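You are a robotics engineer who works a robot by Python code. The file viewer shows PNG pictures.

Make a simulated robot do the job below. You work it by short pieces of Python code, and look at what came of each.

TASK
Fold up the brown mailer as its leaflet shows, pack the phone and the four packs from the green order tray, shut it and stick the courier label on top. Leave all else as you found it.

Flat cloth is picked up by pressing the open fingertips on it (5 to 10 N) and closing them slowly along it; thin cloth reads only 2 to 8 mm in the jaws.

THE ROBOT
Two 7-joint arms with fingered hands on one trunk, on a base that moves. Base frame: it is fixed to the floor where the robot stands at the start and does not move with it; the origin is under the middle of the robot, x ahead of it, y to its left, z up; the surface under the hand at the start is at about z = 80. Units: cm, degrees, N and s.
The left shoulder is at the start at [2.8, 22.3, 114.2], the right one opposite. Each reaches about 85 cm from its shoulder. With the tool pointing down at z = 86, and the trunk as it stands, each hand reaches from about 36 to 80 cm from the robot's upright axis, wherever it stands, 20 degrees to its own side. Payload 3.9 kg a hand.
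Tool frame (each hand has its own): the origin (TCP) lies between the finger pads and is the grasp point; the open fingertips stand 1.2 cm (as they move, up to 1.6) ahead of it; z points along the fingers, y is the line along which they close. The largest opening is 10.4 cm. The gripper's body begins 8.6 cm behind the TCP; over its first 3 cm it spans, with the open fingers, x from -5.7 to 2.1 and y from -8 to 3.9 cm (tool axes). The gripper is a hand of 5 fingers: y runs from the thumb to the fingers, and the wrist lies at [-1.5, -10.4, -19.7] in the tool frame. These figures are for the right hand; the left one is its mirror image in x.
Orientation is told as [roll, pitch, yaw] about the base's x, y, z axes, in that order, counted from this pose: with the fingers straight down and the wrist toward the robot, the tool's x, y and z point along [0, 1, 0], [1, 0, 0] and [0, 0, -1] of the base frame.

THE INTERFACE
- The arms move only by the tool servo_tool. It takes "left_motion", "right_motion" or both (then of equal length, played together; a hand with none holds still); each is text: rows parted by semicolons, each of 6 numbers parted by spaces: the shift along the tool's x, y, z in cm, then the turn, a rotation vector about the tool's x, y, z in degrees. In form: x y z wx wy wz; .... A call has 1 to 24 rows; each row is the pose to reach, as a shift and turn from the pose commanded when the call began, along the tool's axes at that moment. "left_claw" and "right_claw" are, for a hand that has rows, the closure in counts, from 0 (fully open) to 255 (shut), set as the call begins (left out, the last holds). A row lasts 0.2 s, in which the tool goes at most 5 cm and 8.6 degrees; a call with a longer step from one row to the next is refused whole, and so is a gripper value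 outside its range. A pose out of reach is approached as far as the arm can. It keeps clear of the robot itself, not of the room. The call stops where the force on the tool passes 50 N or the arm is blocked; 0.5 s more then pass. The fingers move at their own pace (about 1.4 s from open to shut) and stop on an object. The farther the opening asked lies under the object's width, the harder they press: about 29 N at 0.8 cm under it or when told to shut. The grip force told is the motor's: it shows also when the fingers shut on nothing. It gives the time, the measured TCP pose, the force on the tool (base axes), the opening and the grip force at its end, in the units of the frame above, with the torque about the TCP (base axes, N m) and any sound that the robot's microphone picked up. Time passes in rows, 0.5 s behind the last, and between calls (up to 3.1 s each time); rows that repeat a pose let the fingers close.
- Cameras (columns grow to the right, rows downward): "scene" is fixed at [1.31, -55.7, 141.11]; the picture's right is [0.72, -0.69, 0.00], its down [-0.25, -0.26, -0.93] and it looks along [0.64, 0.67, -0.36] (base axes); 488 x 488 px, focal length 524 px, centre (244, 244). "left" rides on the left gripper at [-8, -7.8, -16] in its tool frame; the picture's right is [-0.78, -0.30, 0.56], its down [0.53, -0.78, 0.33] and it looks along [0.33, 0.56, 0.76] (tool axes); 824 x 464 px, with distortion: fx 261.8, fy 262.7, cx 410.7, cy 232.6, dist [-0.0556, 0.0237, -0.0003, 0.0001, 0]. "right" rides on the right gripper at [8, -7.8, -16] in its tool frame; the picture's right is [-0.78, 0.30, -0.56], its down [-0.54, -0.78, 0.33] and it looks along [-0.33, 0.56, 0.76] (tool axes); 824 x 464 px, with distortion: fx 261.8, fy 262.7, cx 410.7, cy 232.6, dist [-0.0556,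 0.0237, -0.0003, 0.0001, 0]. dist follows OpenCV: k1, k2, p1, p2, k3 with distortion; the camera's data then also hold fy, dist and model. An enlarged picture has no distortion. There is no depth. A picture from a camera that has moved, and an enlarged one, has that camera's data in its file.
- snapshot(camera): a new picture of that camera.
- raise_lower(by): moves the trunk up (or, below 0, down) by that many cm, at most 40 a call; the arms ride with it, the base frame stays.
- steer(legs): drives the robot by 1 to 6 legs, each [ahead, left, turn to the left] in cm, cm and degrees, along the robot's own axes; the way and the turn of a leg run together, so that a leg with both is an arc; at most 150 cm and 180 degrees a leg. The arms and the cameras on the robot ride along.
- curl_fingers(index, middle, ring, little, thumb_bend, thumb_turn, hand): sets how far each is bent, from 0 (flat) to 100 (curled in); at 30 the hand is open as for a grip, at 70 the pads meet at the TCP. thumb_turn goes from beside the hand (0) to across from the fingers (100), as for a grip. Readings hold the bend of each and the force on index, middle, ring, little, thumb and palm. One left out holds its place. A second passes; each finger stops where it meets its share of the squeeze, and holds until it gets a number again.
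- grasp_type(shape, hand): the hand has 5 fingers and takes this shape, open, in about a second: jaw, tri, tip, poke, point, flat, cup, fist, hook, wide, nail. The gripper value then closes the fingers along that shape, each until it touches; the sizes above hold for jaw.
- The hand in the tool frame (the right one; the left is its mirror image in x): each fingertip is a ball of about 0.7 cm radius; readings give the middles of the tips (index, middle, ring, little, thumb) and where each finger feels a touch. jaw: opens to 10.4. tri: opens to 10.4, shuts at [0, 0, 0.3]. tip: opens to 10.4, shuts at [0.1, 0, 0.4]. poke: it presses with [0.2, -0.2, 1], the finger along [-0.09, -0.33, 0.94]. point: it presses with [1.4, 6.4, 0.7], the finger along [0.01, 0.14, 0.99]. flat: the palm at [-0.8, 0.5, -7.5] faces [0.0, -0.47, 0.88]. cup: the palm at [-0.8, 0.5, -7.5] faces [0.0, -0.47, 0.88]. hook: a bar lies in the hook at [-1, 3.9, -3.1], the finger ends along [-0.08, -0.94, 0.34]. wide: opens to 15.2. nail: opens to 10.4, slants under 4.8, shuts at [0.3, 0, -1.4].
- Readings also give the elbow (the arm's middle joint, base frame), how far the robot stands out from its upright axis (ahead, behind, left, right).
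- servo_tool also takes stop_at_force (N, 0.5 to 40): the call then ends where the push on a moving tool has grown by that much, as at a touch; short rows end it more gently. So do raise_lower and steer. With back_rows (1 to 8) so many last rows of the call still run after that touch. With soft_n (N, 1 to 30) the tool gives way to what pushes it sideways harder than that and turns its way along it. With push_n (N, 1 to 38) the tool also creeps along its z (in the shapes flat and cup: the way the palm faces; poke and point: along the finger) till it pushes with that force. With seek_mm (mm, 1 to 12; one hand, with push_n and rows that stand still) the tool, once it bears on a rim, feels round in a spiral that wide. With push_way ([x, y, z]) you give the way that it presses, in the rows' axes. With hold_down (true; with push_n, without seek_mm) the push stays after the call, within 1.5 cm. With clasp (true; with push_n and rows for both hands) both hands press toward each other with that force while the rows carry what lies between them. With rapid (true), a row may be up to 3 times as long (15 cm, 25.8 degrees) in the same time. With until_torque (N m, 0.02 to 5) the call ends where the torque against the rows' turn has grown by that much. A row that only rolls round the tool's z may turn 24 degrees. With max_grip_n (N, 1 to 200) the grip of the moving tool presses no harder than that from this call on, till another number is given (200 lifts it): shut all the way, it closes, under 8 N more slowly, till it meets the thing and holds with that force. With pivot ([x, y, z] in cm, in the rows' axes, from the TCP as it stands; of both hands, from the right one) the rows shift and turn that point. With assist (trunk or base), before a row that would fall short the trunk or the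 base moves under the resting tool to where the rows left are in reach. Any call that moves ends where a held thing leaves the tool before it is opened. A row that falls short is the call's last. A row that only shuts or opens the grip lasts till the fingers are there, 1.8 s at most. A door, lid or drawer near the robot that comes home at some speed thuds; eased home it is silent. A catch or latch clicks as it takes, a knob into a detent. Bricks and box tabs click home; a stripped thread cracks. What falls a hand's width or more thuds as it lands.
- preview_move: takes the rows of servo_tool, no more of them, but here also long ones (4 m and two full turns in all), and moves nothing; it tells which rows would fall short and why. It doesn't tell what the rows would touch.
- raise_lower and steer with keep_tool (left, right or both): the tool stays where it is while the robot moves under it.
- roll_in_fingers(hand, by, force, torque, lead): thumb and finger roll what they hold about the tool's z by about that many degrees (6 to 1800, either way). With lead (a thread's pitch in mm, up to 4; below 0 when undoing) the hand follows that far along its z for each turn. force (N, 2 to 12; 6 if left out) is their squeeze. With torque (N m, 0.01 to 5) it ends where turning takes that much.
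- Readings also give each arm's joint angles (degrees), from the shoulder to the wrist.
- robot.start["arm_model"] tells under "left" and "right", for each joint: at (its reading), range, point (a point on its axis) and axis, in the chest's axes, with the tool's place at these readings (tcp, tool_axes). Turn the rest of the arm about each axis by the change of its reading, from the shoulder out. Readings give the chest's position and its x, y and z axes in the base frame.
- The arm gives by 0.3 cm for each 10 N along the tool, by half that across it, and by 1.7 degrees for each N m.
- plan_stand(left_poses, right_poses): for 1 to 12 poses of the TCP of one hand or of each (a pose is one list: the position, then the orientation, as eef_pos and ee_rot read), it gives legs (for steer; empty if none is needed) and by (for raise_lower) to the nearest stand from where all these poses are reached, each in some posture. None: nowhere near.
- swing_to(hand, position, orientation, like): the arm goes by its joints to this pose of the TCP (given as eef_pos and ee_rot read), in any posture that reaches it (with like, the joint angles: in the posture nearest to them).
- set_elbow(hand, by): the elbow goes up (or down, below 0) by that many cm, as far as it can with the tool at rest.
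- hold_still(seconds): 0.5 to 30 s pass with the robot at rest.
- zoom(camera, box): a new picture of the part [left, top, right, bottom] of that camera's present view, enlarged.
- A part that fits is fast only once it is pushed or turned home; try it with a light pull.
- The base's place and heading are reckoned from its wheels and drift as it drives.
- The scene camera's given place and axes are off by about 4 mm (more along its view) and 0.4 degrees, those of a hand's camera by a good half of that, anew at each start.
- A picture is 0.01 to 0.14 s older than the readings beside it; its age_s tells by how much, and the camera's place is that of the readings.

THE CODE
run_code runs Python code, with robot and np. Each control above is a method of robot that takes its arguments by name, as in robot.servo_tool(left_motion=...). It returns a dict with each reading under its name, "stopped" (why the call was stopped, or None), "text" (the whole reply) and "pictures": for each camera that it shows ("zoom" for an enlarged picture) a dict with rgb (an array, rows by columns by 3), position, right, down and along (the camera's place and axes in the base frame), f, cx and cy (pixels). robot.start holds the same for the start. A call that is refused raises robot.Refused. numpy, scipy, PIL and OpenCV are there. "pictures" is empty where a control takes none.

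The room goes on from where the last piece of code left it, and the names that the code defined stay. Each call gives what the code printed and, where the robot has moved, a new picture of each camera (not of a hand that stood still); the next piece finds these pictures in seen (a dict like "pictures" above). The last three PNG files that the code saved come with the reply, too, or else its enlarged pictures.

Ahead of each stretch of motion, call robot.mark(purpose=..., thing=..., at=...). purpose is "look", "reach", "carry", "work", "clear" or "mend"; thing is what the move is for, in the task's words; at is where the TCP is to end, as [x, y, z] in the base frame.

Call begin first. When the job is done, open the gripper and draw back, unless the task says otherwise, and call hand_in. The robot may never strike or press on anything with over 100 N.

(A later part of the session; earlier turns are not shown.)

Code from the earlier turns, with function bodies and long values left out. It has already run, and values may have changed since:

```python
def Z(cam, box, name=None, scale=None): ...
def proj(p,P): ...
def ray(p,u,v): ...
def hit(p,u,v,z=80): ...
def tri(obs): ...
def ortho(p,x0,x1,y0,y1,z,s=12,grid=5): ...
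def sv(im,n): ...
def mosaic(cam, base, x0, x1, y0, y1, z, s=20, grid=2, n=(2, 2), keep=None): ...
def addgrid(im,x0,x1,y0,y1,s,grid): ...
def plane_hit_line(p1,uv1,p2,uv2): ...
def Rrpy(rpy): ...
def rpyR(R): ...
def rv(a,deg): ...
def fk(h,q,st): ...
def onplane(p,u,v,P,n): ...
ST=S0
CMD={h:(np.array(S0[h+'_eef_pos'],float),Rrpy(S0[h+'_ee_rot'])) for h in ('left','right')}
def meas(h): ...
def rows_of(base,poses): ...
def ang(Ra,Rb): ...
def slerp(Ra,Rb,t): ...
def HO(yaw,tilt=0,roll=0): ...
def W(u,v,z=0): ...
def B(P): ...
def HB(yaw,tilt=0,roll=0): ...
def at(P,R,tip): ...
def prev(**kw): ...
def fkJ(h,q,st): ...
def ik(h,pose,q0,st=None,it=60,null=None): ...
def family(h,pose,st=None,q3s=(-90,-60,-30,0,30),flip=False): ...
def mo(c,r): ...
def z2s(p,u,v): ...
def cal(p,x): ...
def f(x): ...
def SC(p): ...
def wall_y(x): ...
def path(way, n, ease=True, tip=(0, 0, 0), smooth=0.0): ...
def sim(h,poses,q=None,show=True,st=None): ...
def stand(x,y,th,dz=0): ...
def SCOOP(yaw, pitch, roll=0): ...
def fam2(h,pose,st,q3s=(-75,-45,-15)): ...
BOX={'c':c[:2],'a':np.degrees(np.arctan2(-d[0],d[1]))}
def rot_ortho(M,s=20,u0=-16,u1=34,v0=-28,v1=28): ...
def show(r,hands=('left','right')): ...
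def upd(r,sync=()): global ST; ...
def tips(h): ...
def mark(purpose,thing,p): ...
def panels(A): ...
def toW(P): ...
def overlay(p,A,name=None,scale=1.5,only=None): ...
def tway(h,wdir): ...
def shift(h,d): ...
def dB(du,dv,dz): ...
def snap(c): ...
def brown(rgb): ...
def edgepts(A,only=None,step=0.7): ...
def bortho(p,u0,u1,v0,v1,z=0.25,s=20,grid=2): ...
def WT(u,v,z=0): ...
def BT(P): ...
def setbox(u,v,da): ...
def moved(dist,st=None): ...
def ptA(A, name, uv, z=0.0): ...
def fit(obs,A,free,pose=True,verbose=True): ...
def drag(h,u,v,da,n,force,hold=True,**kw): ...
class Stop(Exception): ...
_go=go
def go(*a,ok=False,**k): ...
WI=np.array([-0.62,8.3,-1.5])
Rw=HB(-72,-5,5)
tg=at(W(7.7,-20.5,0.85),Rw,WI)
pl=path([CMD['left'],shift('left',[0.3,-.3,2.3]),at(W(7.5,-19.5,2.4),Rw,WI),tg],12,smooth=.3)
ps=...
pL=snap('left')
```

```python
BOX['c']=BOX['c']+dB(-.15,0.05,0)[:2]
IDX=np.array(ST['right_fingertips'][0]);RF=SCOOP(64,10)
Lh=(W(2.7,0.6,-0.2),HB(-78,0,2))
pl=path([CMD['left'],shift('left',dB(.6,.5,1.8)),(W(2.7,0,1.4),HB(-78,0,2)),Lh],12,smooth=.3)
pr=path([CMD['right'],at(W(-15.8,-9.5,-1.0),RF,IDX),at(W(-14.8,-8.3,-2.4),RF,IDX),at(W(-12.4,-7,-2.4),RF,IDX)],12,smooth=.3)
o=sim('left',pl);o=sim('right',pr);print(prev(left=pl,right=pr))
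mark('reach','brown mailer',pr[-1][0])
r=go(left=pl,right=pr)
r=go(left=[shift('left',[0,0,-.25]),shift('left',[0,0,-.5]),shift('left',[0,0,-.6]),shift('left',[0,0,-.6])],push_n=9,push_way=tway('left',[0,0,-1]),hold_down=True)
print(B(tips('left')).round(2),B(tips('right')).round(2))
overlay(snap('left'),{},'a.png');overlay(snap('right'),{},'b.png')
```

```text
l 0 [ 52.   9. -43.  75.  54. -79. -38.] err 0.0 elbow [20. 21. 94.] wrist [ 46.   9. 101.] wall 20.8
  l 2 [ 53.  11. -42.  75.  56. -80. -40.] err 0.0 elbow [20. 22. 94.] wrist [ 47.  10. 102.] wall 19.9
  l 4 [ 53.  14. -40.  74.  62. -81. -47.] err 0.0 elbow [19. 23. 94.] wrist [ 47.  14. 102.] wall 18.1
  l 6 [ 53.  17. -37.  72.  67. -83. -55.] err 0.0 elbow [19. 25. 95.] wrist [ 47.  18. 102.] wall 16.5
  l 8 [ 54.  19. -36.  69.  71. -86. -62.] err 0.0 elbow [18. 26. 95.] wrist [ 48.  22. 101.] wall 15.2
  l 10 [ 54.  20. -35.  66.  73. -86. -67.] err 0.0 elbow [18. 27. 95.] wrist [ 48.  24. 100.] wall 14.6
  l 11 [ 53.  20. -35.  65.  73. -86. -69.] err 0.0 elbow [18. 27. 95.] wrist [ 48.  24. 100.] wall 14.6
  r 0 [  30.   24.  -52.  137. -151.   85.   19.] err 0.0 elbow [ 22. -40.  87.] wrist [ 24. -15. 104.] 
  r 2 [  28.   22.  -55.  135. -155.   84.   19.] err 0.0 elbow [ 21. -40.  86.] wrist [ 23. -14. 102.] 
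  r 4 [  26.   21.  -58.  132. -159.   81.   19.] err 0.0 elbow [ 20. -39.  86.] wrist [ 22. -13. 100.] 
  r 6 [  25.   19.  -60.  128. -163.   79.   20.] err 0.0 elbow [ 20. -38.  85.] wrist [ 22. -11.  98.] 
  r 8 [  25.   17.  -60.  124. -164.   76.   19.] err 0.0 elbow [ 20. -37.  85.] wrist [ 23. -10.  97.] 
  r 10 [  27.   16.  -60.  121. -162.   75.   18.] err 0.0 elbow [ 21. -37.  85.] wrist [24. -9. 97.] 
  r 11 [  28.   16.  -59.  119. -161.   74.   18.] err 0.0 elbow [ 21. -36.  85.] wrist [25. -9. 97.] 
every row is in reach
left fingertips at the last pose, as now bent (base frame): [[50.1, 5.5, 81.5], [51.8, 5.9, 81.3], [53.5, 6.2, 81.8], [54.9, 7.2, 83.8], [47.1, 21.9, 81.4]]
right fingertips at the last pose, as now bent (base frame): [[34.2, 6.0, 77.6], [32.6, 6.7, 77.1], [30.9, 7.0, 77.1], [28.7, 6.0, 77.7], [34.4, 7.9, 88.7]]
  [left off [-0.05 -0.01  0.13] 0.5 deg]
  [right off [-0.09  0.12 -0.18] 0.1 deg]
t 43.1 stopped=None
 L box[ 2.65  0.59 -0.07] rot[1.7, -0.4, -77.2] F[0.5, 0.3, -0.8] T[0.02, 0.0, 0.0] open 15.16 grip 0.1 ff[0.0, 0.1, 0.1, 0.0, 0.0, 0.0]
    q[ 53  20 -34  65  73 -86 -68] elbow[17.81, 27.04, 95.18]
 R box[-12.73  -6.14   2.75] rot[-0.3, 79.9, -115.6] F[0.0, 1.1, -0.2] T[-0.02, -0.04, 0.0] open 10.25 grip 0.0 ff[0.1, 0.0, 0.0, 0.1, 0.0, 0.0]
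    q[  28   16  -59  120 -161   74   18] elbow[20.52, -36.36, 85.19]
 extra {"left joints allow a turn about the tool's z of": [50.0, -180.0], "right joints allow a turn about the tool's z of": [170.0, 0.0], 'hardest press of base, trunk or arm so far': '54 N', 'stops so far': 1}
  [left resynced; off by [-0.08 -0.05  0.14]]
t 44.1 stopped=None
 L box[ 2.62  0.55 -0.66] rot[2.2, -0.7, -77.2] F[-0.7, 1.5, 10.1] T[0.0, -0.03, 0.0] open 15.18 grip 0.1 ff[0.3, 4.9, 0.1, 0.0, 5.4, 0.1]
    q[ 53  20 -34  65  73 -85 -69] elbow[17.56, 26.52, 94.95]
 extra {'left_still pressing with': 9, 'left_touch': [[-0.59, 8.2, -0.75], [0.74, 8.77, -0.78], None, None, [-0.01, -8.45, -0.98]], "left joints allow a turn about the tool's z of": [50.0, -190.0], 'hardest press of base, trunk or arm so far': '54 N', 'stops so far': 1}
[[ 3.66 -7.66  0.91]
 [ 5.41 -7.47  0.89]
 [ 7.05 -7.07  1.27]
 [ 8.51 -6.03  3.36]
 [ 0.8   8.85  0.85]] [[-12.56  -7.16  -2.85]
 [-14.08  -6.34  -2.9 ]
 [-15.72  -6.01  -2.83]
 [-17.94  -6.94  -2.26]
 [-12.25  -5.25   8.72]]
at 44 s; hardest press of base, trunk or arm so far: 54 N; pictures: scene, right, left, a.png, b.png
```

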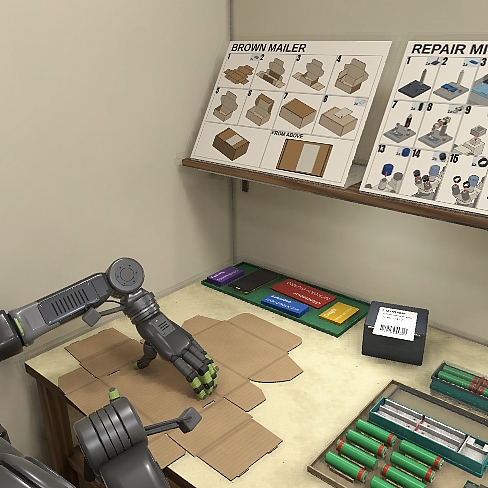

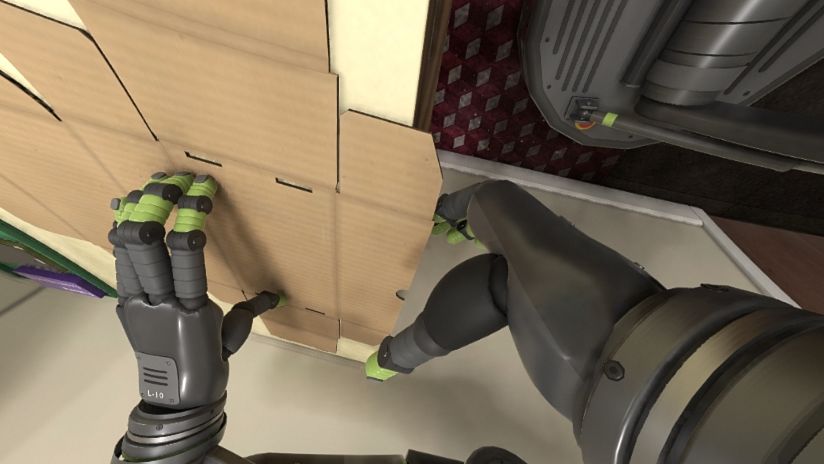

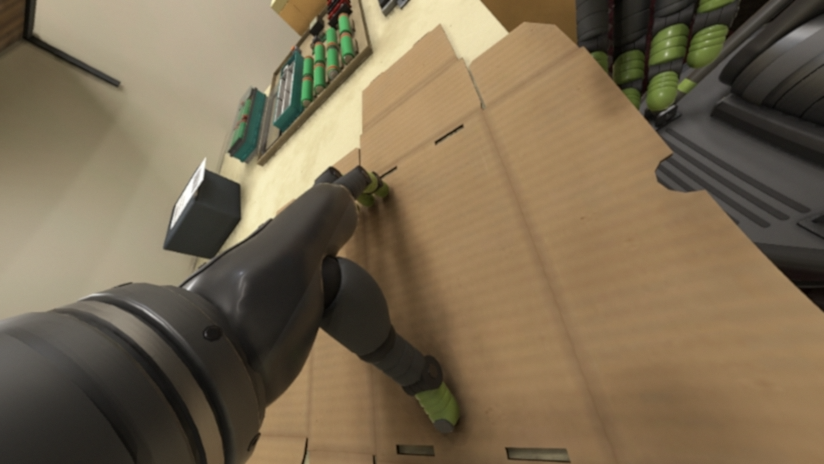

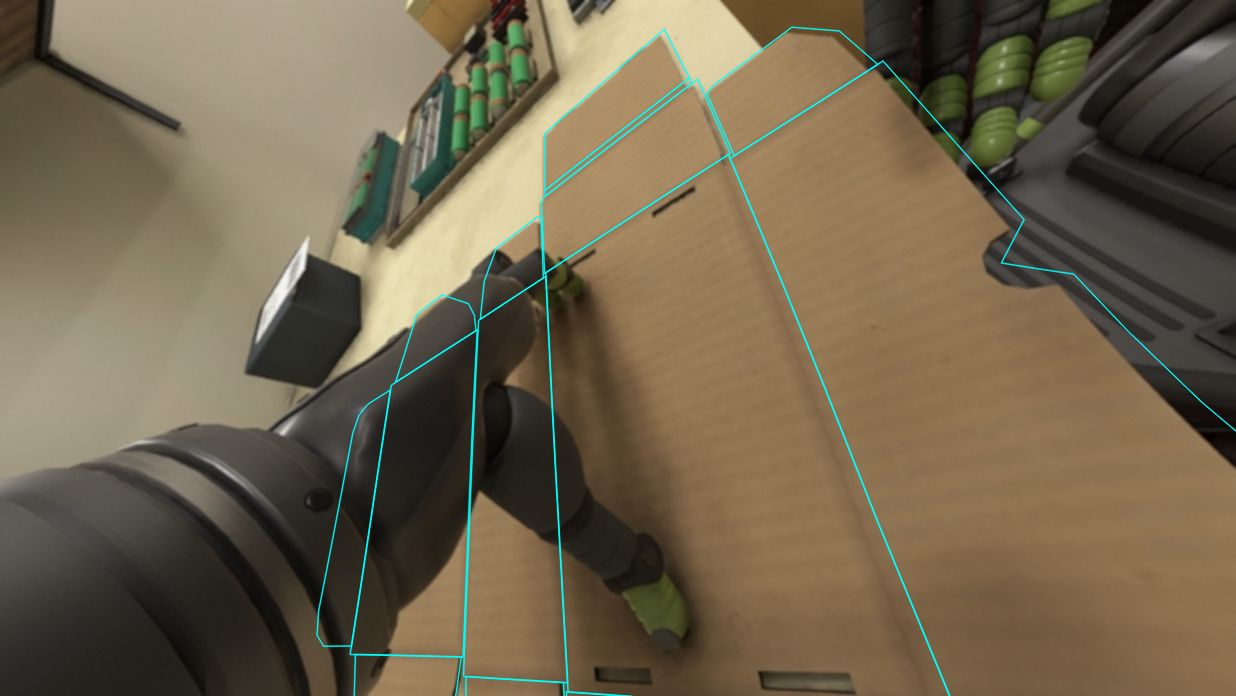

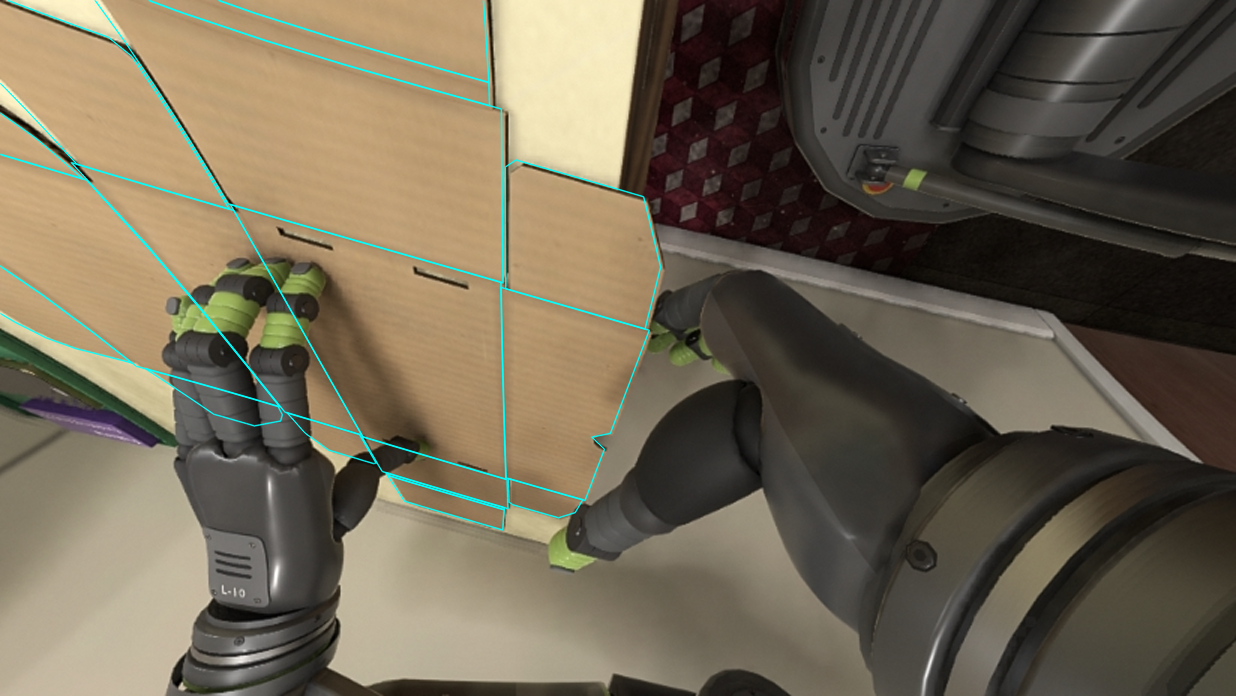

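```python
IDX=np.array(ST['right_fingertips'][0]);print(IDX)
def fw(th,s=5.3,off=0.85,v=-6.5):
    t=np.radians(th);return W(-6.45-s*np.cos(t)-off*np.sin(t),v,0.13+s*np.sin(t)-off*np.cos(t))
way=[CMD['right'],at(W(-12.1,-6.8,-1.5),RF,IDX),at(W(-11.95,-6.6,0.3),RF,IDX)]+[at(fw(t,s),RF,IDX) for t,s in ((22,5.2),(35,5.0),(50,4.9),(65,4.9),(80,5),(95,5.1),(107,5.2),(118,5.3))]
pr=path(way,18)
mark('work','brown mailer',pr[-1][0])
r=go(right=pr+[pr[-1]]*2);show(r,['left'])
print(B(tips('right')).round(2))
A={'F':118}
overlay(snap('left'),A,'a.png');overlay(snap('right'),A,'b.png')
```

```text
[0.6  5.86 0.34]
  [right off [-0.31  0.07  0.03] 0.7 deg]
t 48.6 stopped=None
 R box[-5.26 -5.55 11.07] rot[-2.8, 79.5, -117.8] F[-4.0, -1.1, -2.1] T[-0.09, 0.23, -0.06] open 10.16 grip 0.0 ff[4.1, 0.1, 0.1, 0.0, 0.0, 0.1]
    q[  44   14  -53  114 -145   81   16] elbow[28.16, -33.8, 90.22]
 extra {'left_mean force': [3.17, 0.76, 7.64], 'left_still pressing with': 9, 'left_touch': [None, [0.73, 8.74, -0.7], None, None, [-0.11, -8.43, -0.89]], 'right_mean force': [-4.1, -1.84, -1.32], 'right_touch': [[1.0, 5.48, 0.94], None, None, None, None], "right joints allow a turn about the tool's z of": [150.0, -30.0], 'hardest press of base, trunk or arm so far': '54 N', 'stops so far': 1}
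t 48.6 stopped=None
 L box[ 2.81  0.49 -0.47] rot[2.2, -0.7, -77.6] F[3.4, 0.7, 7.5] T[0.0, 0.0, -0.05] open 15.18 grip 0.0 ff[0.1, 3.7, 0.1, 0.0, 4.0, 0.0]
    q[ 53  20 -34  64  73 -86 -69] elbow[17.58, 26.47, 94.97]
 extra {'left_mean force': [3.17, 0.76, 7.64], 'left_still pressing with': 9, 'left_touch': [None, [0.73, 8.74, -0.7], None, None, [-0.11, -8.43, -0.89]], 'right_mean force': [-4.1, -1.84, -1.32], 'right_touch': [[1.0, 5.48, 0.94], None, None, None, None], "right joints allow a turn about the tool's z of": [150.0, -30.0], 'hardest press of base, trunk or arm so far': '54 N', 'stops so far': 1}
[[ -4.92  -6.12   5.85]
 [ -6.61  -5.63   5.2 ]
 [ -8.25  -5.31   5.29]
 [-10.46  -6.24   5.89]
 [ -4.65  -4.43  16.9 ]]
at 49 s; hardest press of base, trunk or arm so far: 54 N; pictures: scene, right, a.png, b.png
```

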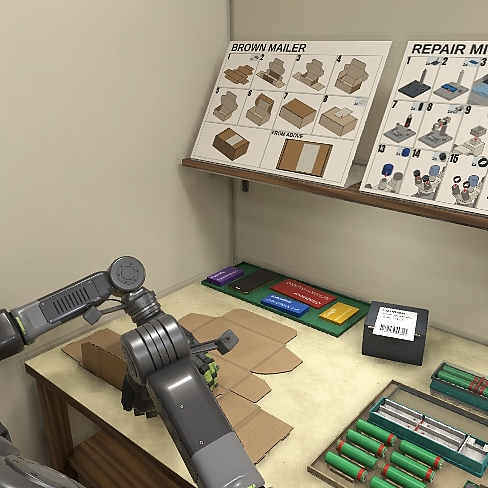

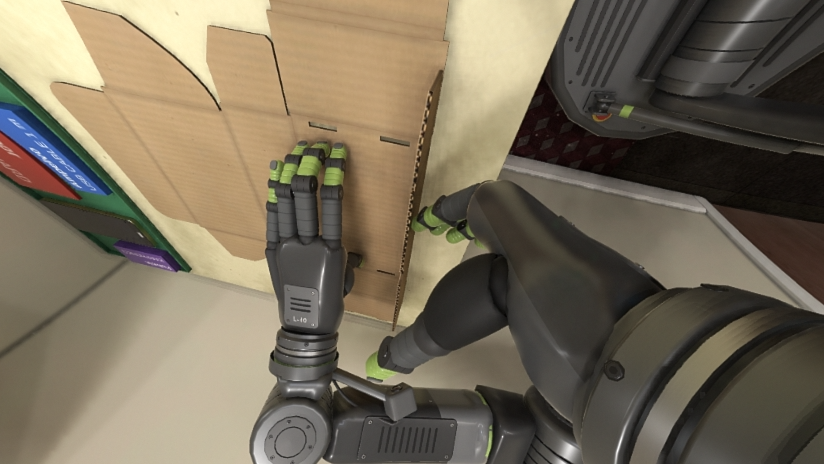

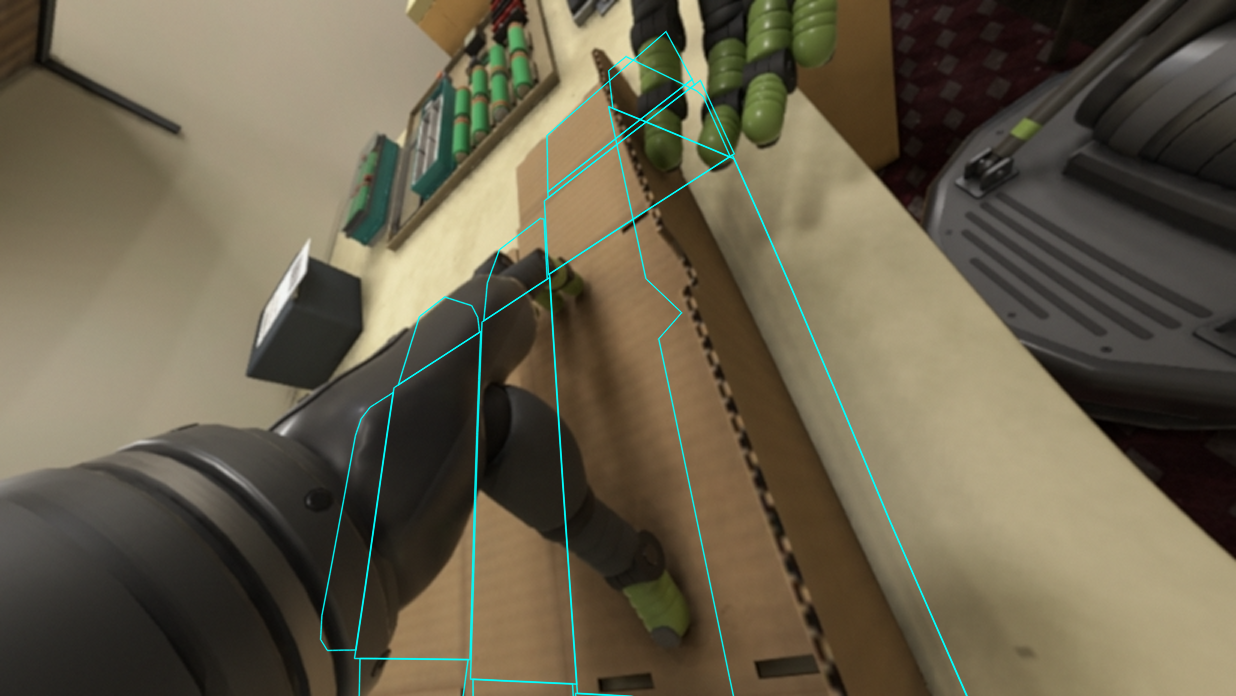

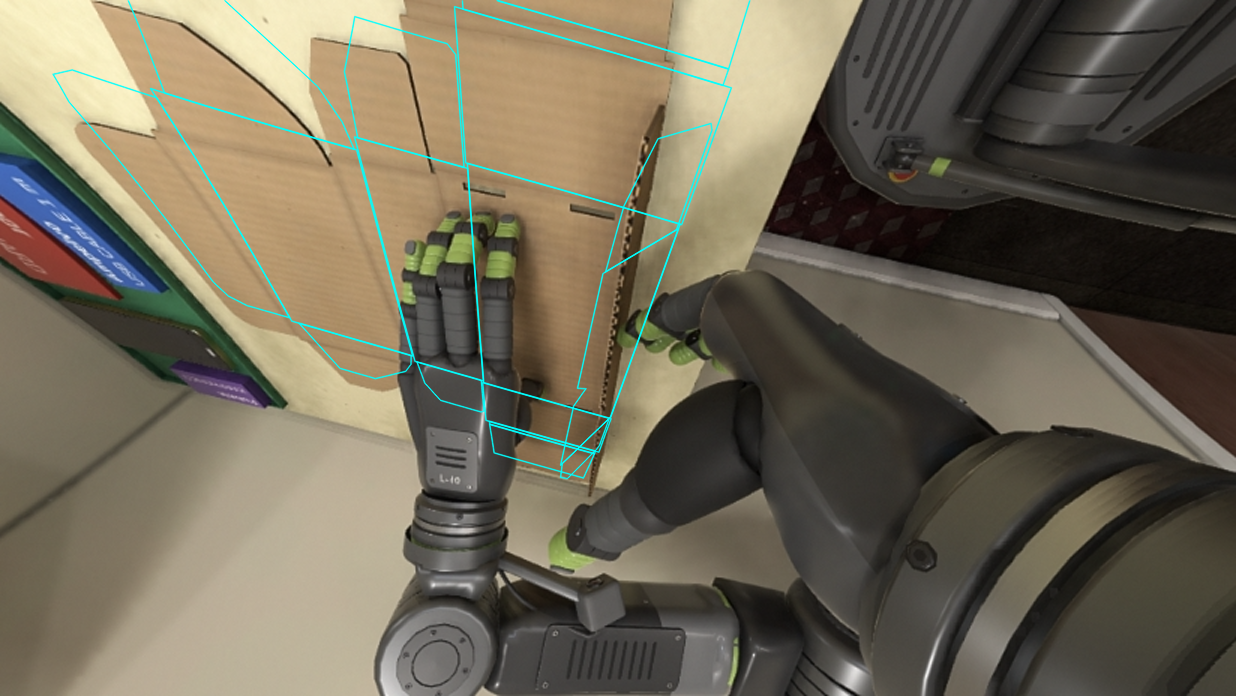

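```python
pL=snap('left');pR=snap('right')
zr=Z('right',[300,40,480,200],'a.png',1.3);zl=Z('left',[340,20,640,250],'b.png',1.3)
obs=[(pR,'base',(3.37,-10.13),(322.5,126)),(pR,'base',(-3.37,-10.13),(394.5,141)),(pL,'base',(3.37,10.13),(417,456)),(pL,'base',(-3.37,10.13),(524,445)),(pR,'dR',(23,-15.85),(63,2)),(pR,'eBR',(11.65,-16.45),(208.5,26)),(pR,'eFL',(-11.65,16.45),(393.5,330)),(pL,'eFR',(-11.65,-16.45),(398,33))]
A=fit(obs,{'F':90},['F'])
overlay(pR,A,'c.png')
```

```text
box at [-2.99  0.96] turn 1.0 {'F': np.float64(92.4)} res [0.23 0.29 0.53 1.15 0.34 0.39 0.7  0.7 ]
at 49 s; hardest press of base, trunk or arm so far: 54 N; pictures: a.png, b.png, c.png
```

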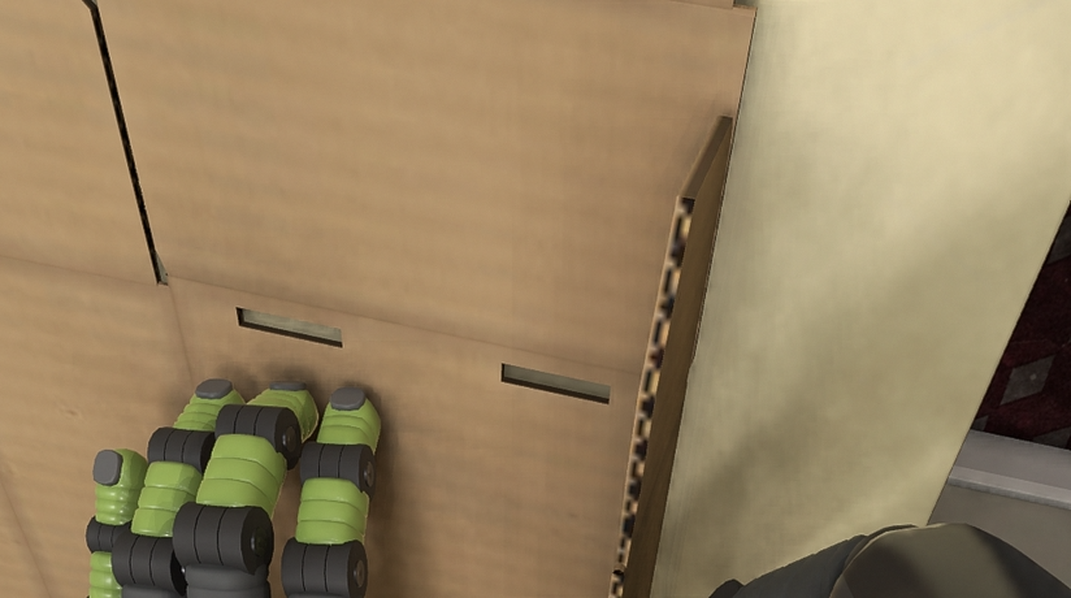

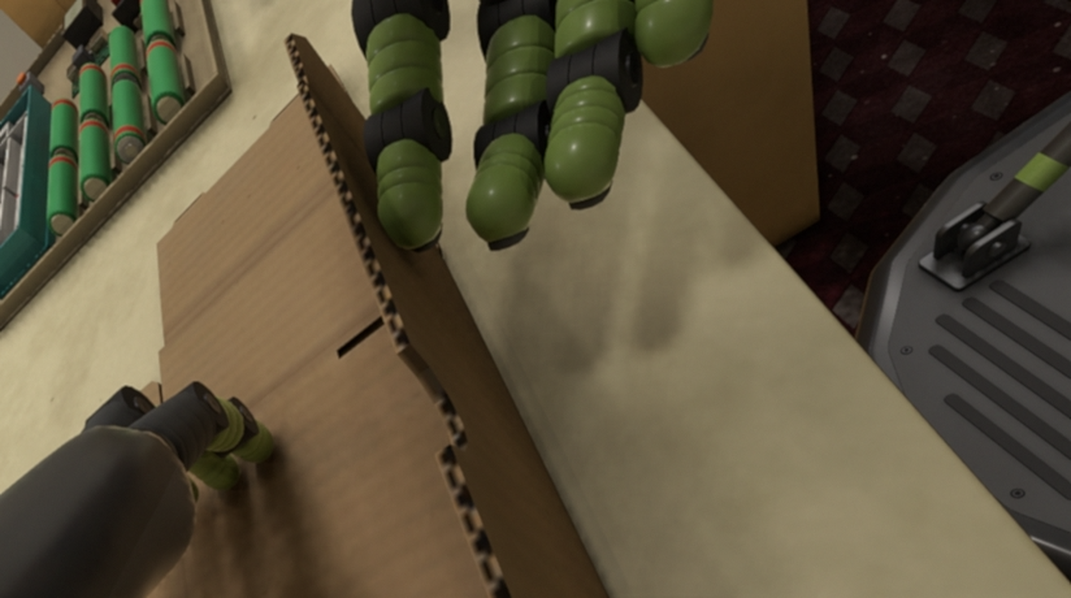

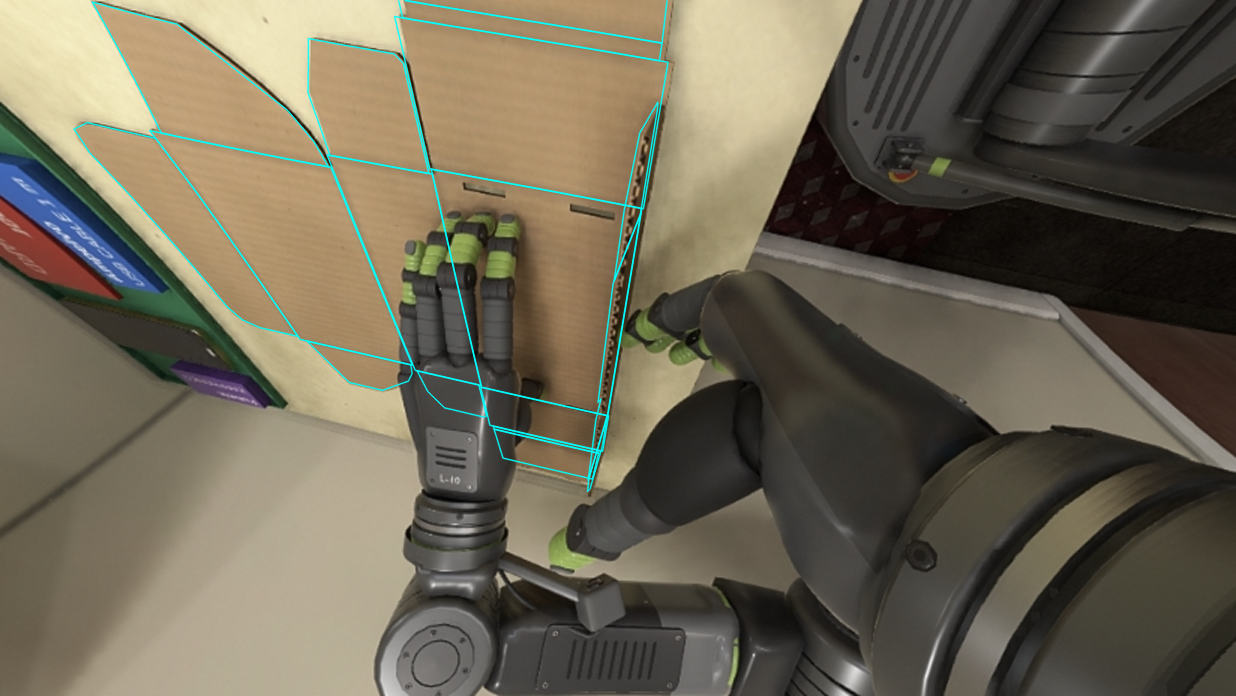

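```python
r=go(left=[CMD['left']]*4,push_n=24,push_way=tway('left',[0,0,-1]),hold_down=True);show(r,['right'])
print(B(tips('right'))[0].round(2))
p0=tips('right')[0]
ps=[shift('right',dB(0.42*k,0,-0.055*k*k/3)) for k in range(1,7)]
r=go(right=ps,stop_at_force=4);show(r,['left'])
print(B(tips('right'))[0].round(2))
overlay(snap('right'),A,'a.png');zr=Z('right',[300,40,480,200],'b.png',1.3)
```

```text
[left resynced; off by [ 0.26 -0.11  0.07]]
t 49.9 stopped=None
 L box[ 1.55 -0.03 -0.59] rot[2.7, -1.2, -77.6] F[1.1, 3.0, 21.1] T[-0.27, -0.11, -0.01] open 15.18 grip 0.0 ff[0.2, 12.4, 0.0, 0.1, 9.5, 0.0]
    q[ 53  20 -34  64  73 -85 -70] elbow[17.35, 26.45, 95.09]
 extra {'left_mean force': [2.26, 1.52, 17.81], 'left_still pressing with': 24, 'left_touch': [None, [0.72, 8.74, -0.76], None, None, [-0.11, -8.53, -1.06]], 'right_mean force': [-3.01, -0.49, -1.51], 'right_touch': [[1.0, 5.35, 0.85], None, None, None, None], "left joints allow a turn about the tool's z of": [50.0, -90.0], 'hardest press of base, trunk or arm so far': '54 N', 'stops so far': 1}
t 49.9 stopped=None
 R box[-7.15 -5.21 11.1 ] rot[-2.0, 79.8, -117.1] F[-3.0, -0.6, -0.1] T[-0.02, 0.16, -0.07] open 10.14 grip 0.0 ff[2.9, 0.1, 0.0, 0.0, 0.0, 0.1]
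    q[  44   14  -53  114 -145   80   16] elbow[27.96, -33.97, 90.28]
 extra {'left_mean force': [2.26, 1.52, 17.81], 'left_still pressing with': 24, 'left_touch': [None, [0.72, 8.74, -0.76], None, None, [-0.11, -8.53, -1.06]], 'right_mean force': [-3.01, -0.49, -1.51], 'right_touch': [[1.0, 5.35, 0.85], None, None, None, None], "left joints allow a turn about the tool's z of": [50.0, -90.0], 'hardest press of base, trunk or arm so far': '54 N', 'stops so far': 1}
[-6.89 -5.86  5.96]
  [right off [-0.42  0.05  0.07] 0.4 deg]
t 51.7 stopped=None
 R box[-4.72 -5.21 10.45] rot[-2.0, 79.8, -117.1] F[-2.4, -1.4, -0.2] T[-0.04, 0.15, 0.01] open 10.15 grip 0.1 ff[2.9, 0.0, 0.0, 0.1, 0.1, 0.1]
    q[  45   14  -52  109 -143   78   13] elbow[28.47, -33.97, 90.76]
 extra {'left_still pressing with': 24, 'left_touch': [None, [0.73, 8.76, -0.61], None, None, [0.03, -8.43, -1.14]], 'right_touch': [[1.03, 5.62, 1.15], None, None, None, None], "right joints allow a turn about the tool's z of": [150.0, -30.0], 'hardest press of base, trunk or arm so far': '54 N', 'stops so far': 1}
t 51.7 stopped=None
 L box[ 1.32 -0.04 -0.65] rot[2.7, -1.5, -77.4] F[-0.1, 2.6, 24.1] T[-0.38, -0.17, 0.07] open 15.19 grip 0.0 ff[0.0, 14.2, 0.1, 0.0, 10.0, 0.0]
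    q[ 53  20 -34  64  74 -85 -70] elbow[17.27, 26.52, 94.84]
 extra {'left_still pressing with': 24, 'left_touch': [None, [0.73, 8.76, -0.61], None, None, [0.03, -8.43, -1.14]], 'right_touch': [[1.03, 5.62, 1.15], None, None, None, None], "right joints allow a turn about the tool's z of": [150.0, -30.0], 'hardest press of base, trunk or arm so far': '54 N', 'stops so far': 1}
[-4.5  -5.85  5.39]
at 52 s; hardest press of base, trunk or arm so far: 54 N; pictures: scene, right, a.png, b.png
```

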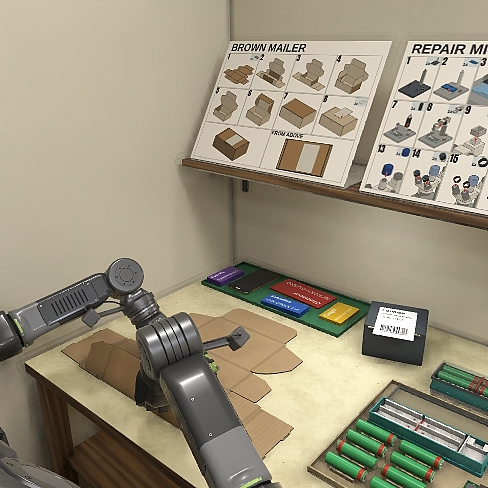

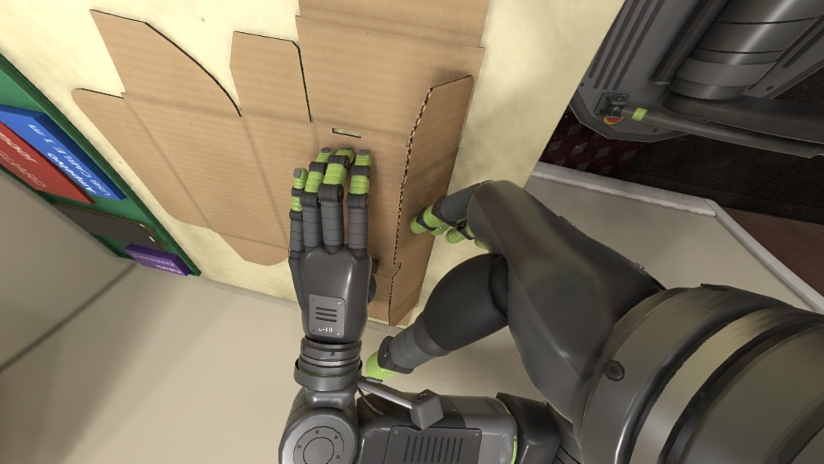

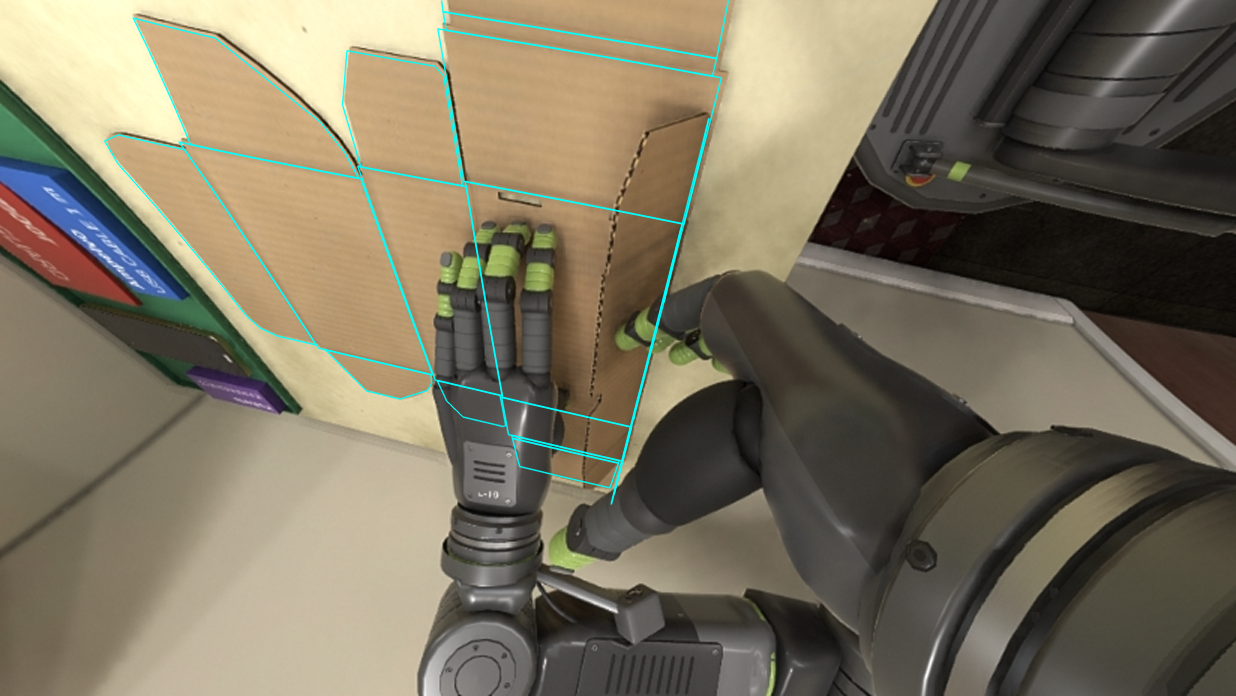

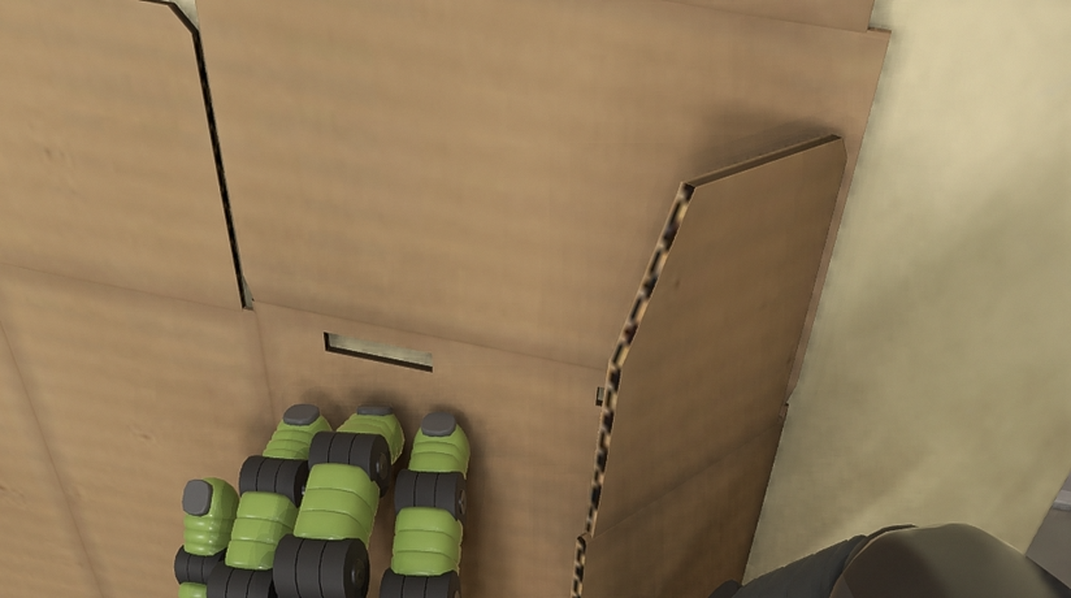

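```python
pR=snap('right')
A=fit([(pR,'base',(3.37,-10.13),(346.5,132)),(pR,'dR',(23,-15.85),(90,11)),(pR,'eBR',(11.65,-16.45),(233,33)),(pR,'eFR',(-11.65,-16.45),(431,88)),(pR,'SR',(-6.55,-17.95),(483,47))],{'F':116},['F'])
ps=path([CMD['right'],shift('right',dB(-2.5,-.5,.5)),shift('right',dB(-4.6,-2,1.5))],6,smooth=.2)
mark('clear','brown mailer',ps[-1][0])
r=go(right=ps);print(B(tips('right'))[0].round(2))
pR=snap('right');overlay(pR,{'F':90},'a.png');overlay(snap('left'),{'F':90},'b.png')
```

```text
box at [-3.26  0.77] turn 1.3 {'F': np.float64(119.2)} res [0.11 0.05 0.14 0.05 0.1 ]
  [right off [-0.09  0.17  0.09] 0.2 deg]
t 54.2 stopped=None
 R box[-8.74 -6.91 11.97] rot[-0.2, 79.8, -115.6] F[-1.1, -0.8, -1.1] T[-0.04, 0.07, -0.01] open 10.14 grip 0.0 ff[1.0, 0.1, 0.0, 0.0, 0.0, 0.0]
    q[  42   17  -52  120 -145   83   18] elbow[27.82, -35.59, 90.18]
 extra {'left_still pressing with': 24, 'left_touch': [None, [0.8, 8.7, -0.71], None, None, [0.04, -8.5, -1.11]], 'right_touch': [[1.13, 4.89, 0.7], None, None, None, None], "right joints allow a turn about the tool's z of": [160.0, -30.0], 'hardest press of base, trunk or arm so far': '54 N', 'stops so far': 1}
[-8.5  -7.57  6.92]
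at 54 s; hardest press of base, trunk or arm so far: 54 N; pictures: scene, right, a.png, b.png
```

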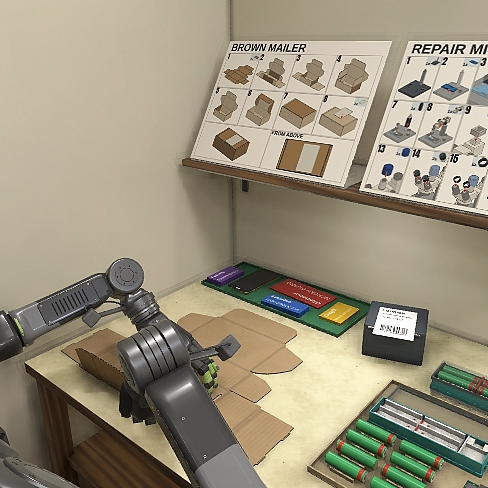

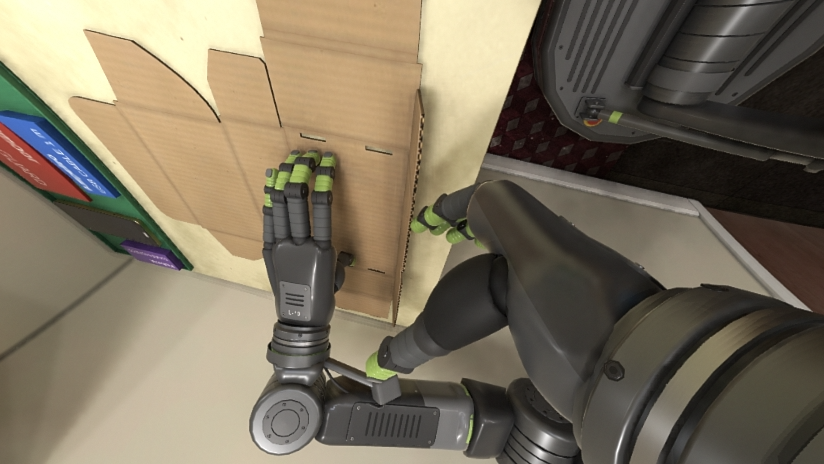

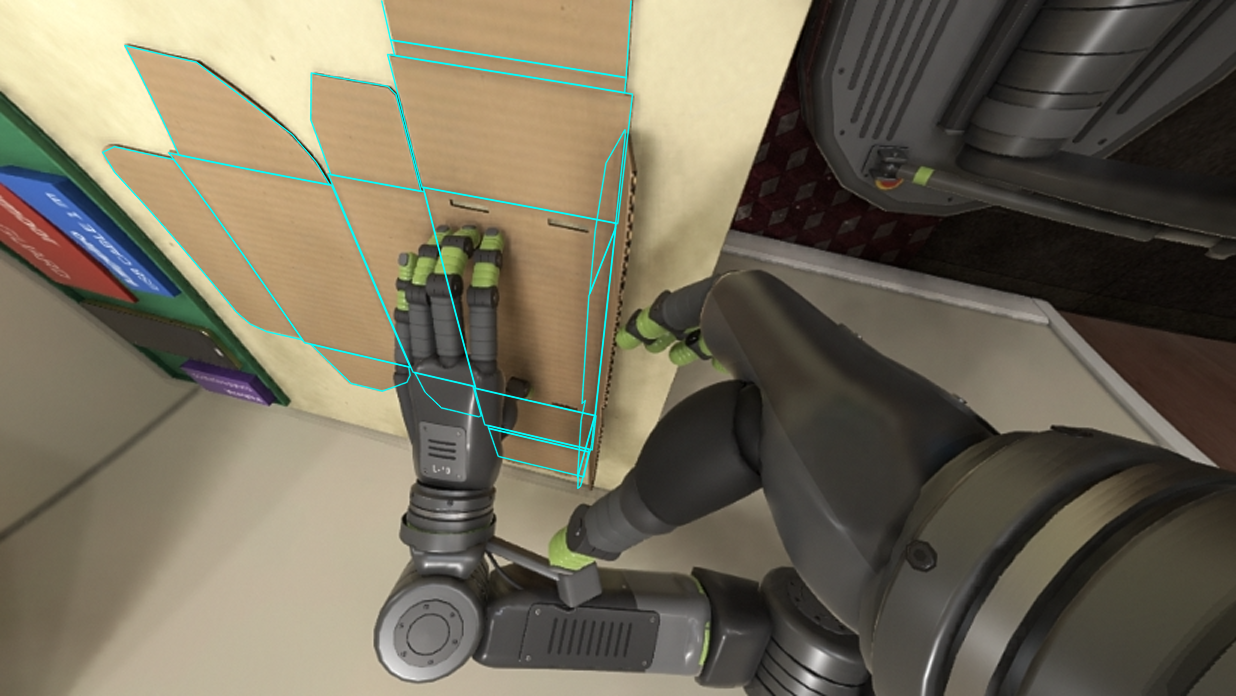

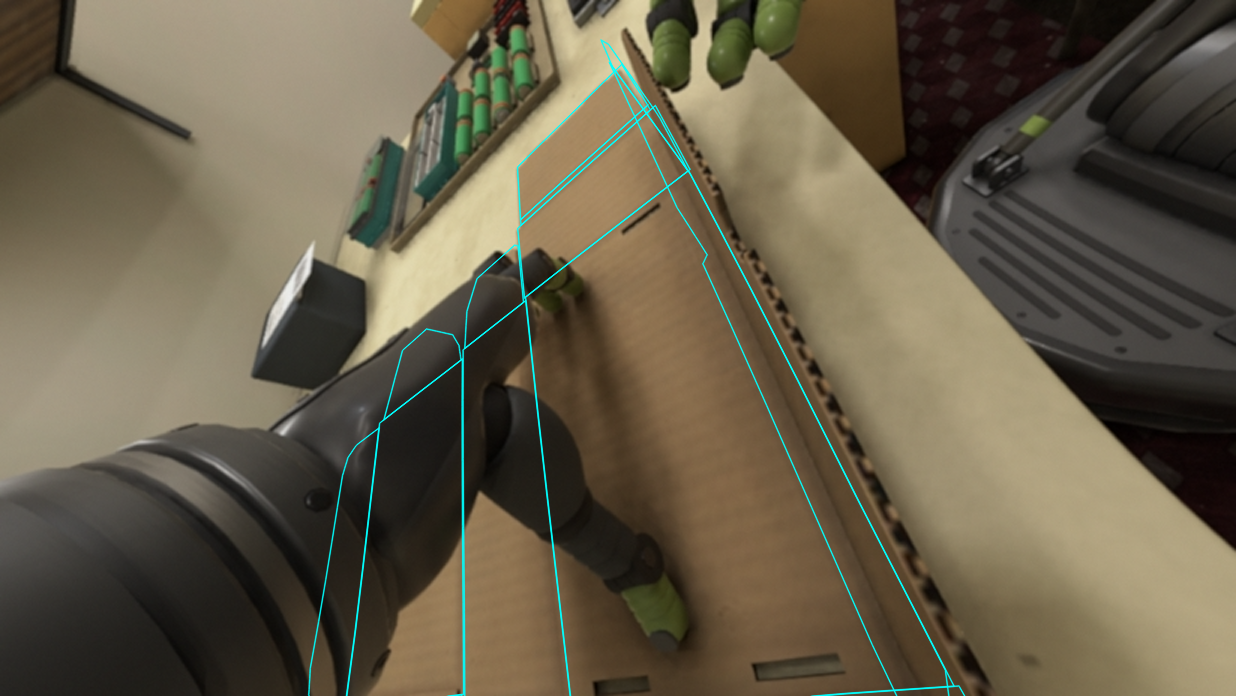

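```python
Lm=meas('left');CMD['left']=(Lm[0]-[0,0,1.3],Lm[1])
up=(W(3.0,0,0.9),HB(-80,0,2));Lh=(W(4.3,0,-0.1),HB(-82,0,2))
pl=[CMD['left']]*2+path([CMD['left'],(Lm[0]+[0,0,1.2],Lm[1]),up,Lh],6,ease=False,smooth=.1)
pr=path([CMD['right'],at(W(-11.6,-7,5.6),RF,IDX),at(W(-12.6,-7,4.2),RF,IDX)],4);pr+=[pr[-1]]*4
r=go(left=pl,right=pr)
r=go(left=[shift('left',[0,0,-.4]),shift('left',[0,0,-.8]),shift('left',[0,0,-1.2])]+[shift('left',[0,0,-1.3])]*2,push_n=22,push_way=tway('left',[0,0,-1]),hold_down=True)
print(B(tips('left')).round(2),B(tips('right'))[0].round(2))
pR=snap('right');overlay(pR,{'F':52},'a.png');overlay(snap('left'),{'F':52},'b.png')
```

```text
[left off [-0.1   0.28 -0.23] 1.1 deg]
  [right off [-0.12  0.18  0.07] 0.2 deg]
t 57.1 stopped=None
 L box[ 4.24  0.29 -0.33] rot[1.1, 0.7, -75.4] F[-0.5, -0.6, 1.6] T[-0.18, -0.05, -0.03] open 15.22 grip 0.1 ff[0.0, 1.6, 0.0, 0.1, 0.1, 0.0]
    q[ 58  17 -35  55  71 -85 -70] elbow[20.27, 25.24, 96.89]
 R box[-12.85  -5.91  10.1 ] rot[-0.5, 79.9, -115.6] F[0.5, -0.2, 0.0] T[0.0, 0.03, -0.05] open 10.30 grip 0.1 ff[0.0, 0.0, 0.1, 0.0, 0.1, 0.0]
    q[  38   16  -57  125 -152   84   22] elbow[25.9, -35.39, 88.57]
 extra {'left_touch': [None, [0.69, 8.73, -0.66], None, None, None], "left joints allow a turn about the tool's z of": [30.0, -100.0], "right joints allow a turn about the tool's z of": [160.0, -20.0], 'hardest press of base, trunk or arm so far': '54 N', 'stops so far': 1}
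  [left resynced; off by [-0.07  0.14  0.84]]
t 58.7 stopped=None
 L box[ 4.25  0.15 -0.56] rot[2.0, -0.8, -75.4] F[-2.9, 3.4, 24.9] T[-0.63, -0.28, -0.13] open 15.22 grip 0.0 ff[0.3, 15.6, 0.0, 0.1, 8.7, 0.1]
    q[ 57  16 -34  54  72 -84 -72] elbow[19.89, 25.48, 96.8]
 extra {'left_still pressing with': 22, 'left_touch': [[-0.61, 8.36, -0.77], [0.68, 8.87, -0.86], None, None, [-0.11, -8.4, -1.03]], "left joints allow a turn about the tool's z of": [30.0, -100.0], 'hardest press of base, trunk or arm so far': '54 N', 'stops so far': 1}
[[ 4.7  -8.09  1.03]
 [ 6.32 -8.08  1.  ]
 [ 8.14 -7.76  1.37]
 [ 9.67 -6.82  3.45]
 [ 3.05  8.48  0.93]] [-12.78  -6.89   4.45]
at 59 s; hardest press of base, trunk or arm so far: 54 N; pictures: scene, right, left, a.png, b.png
```

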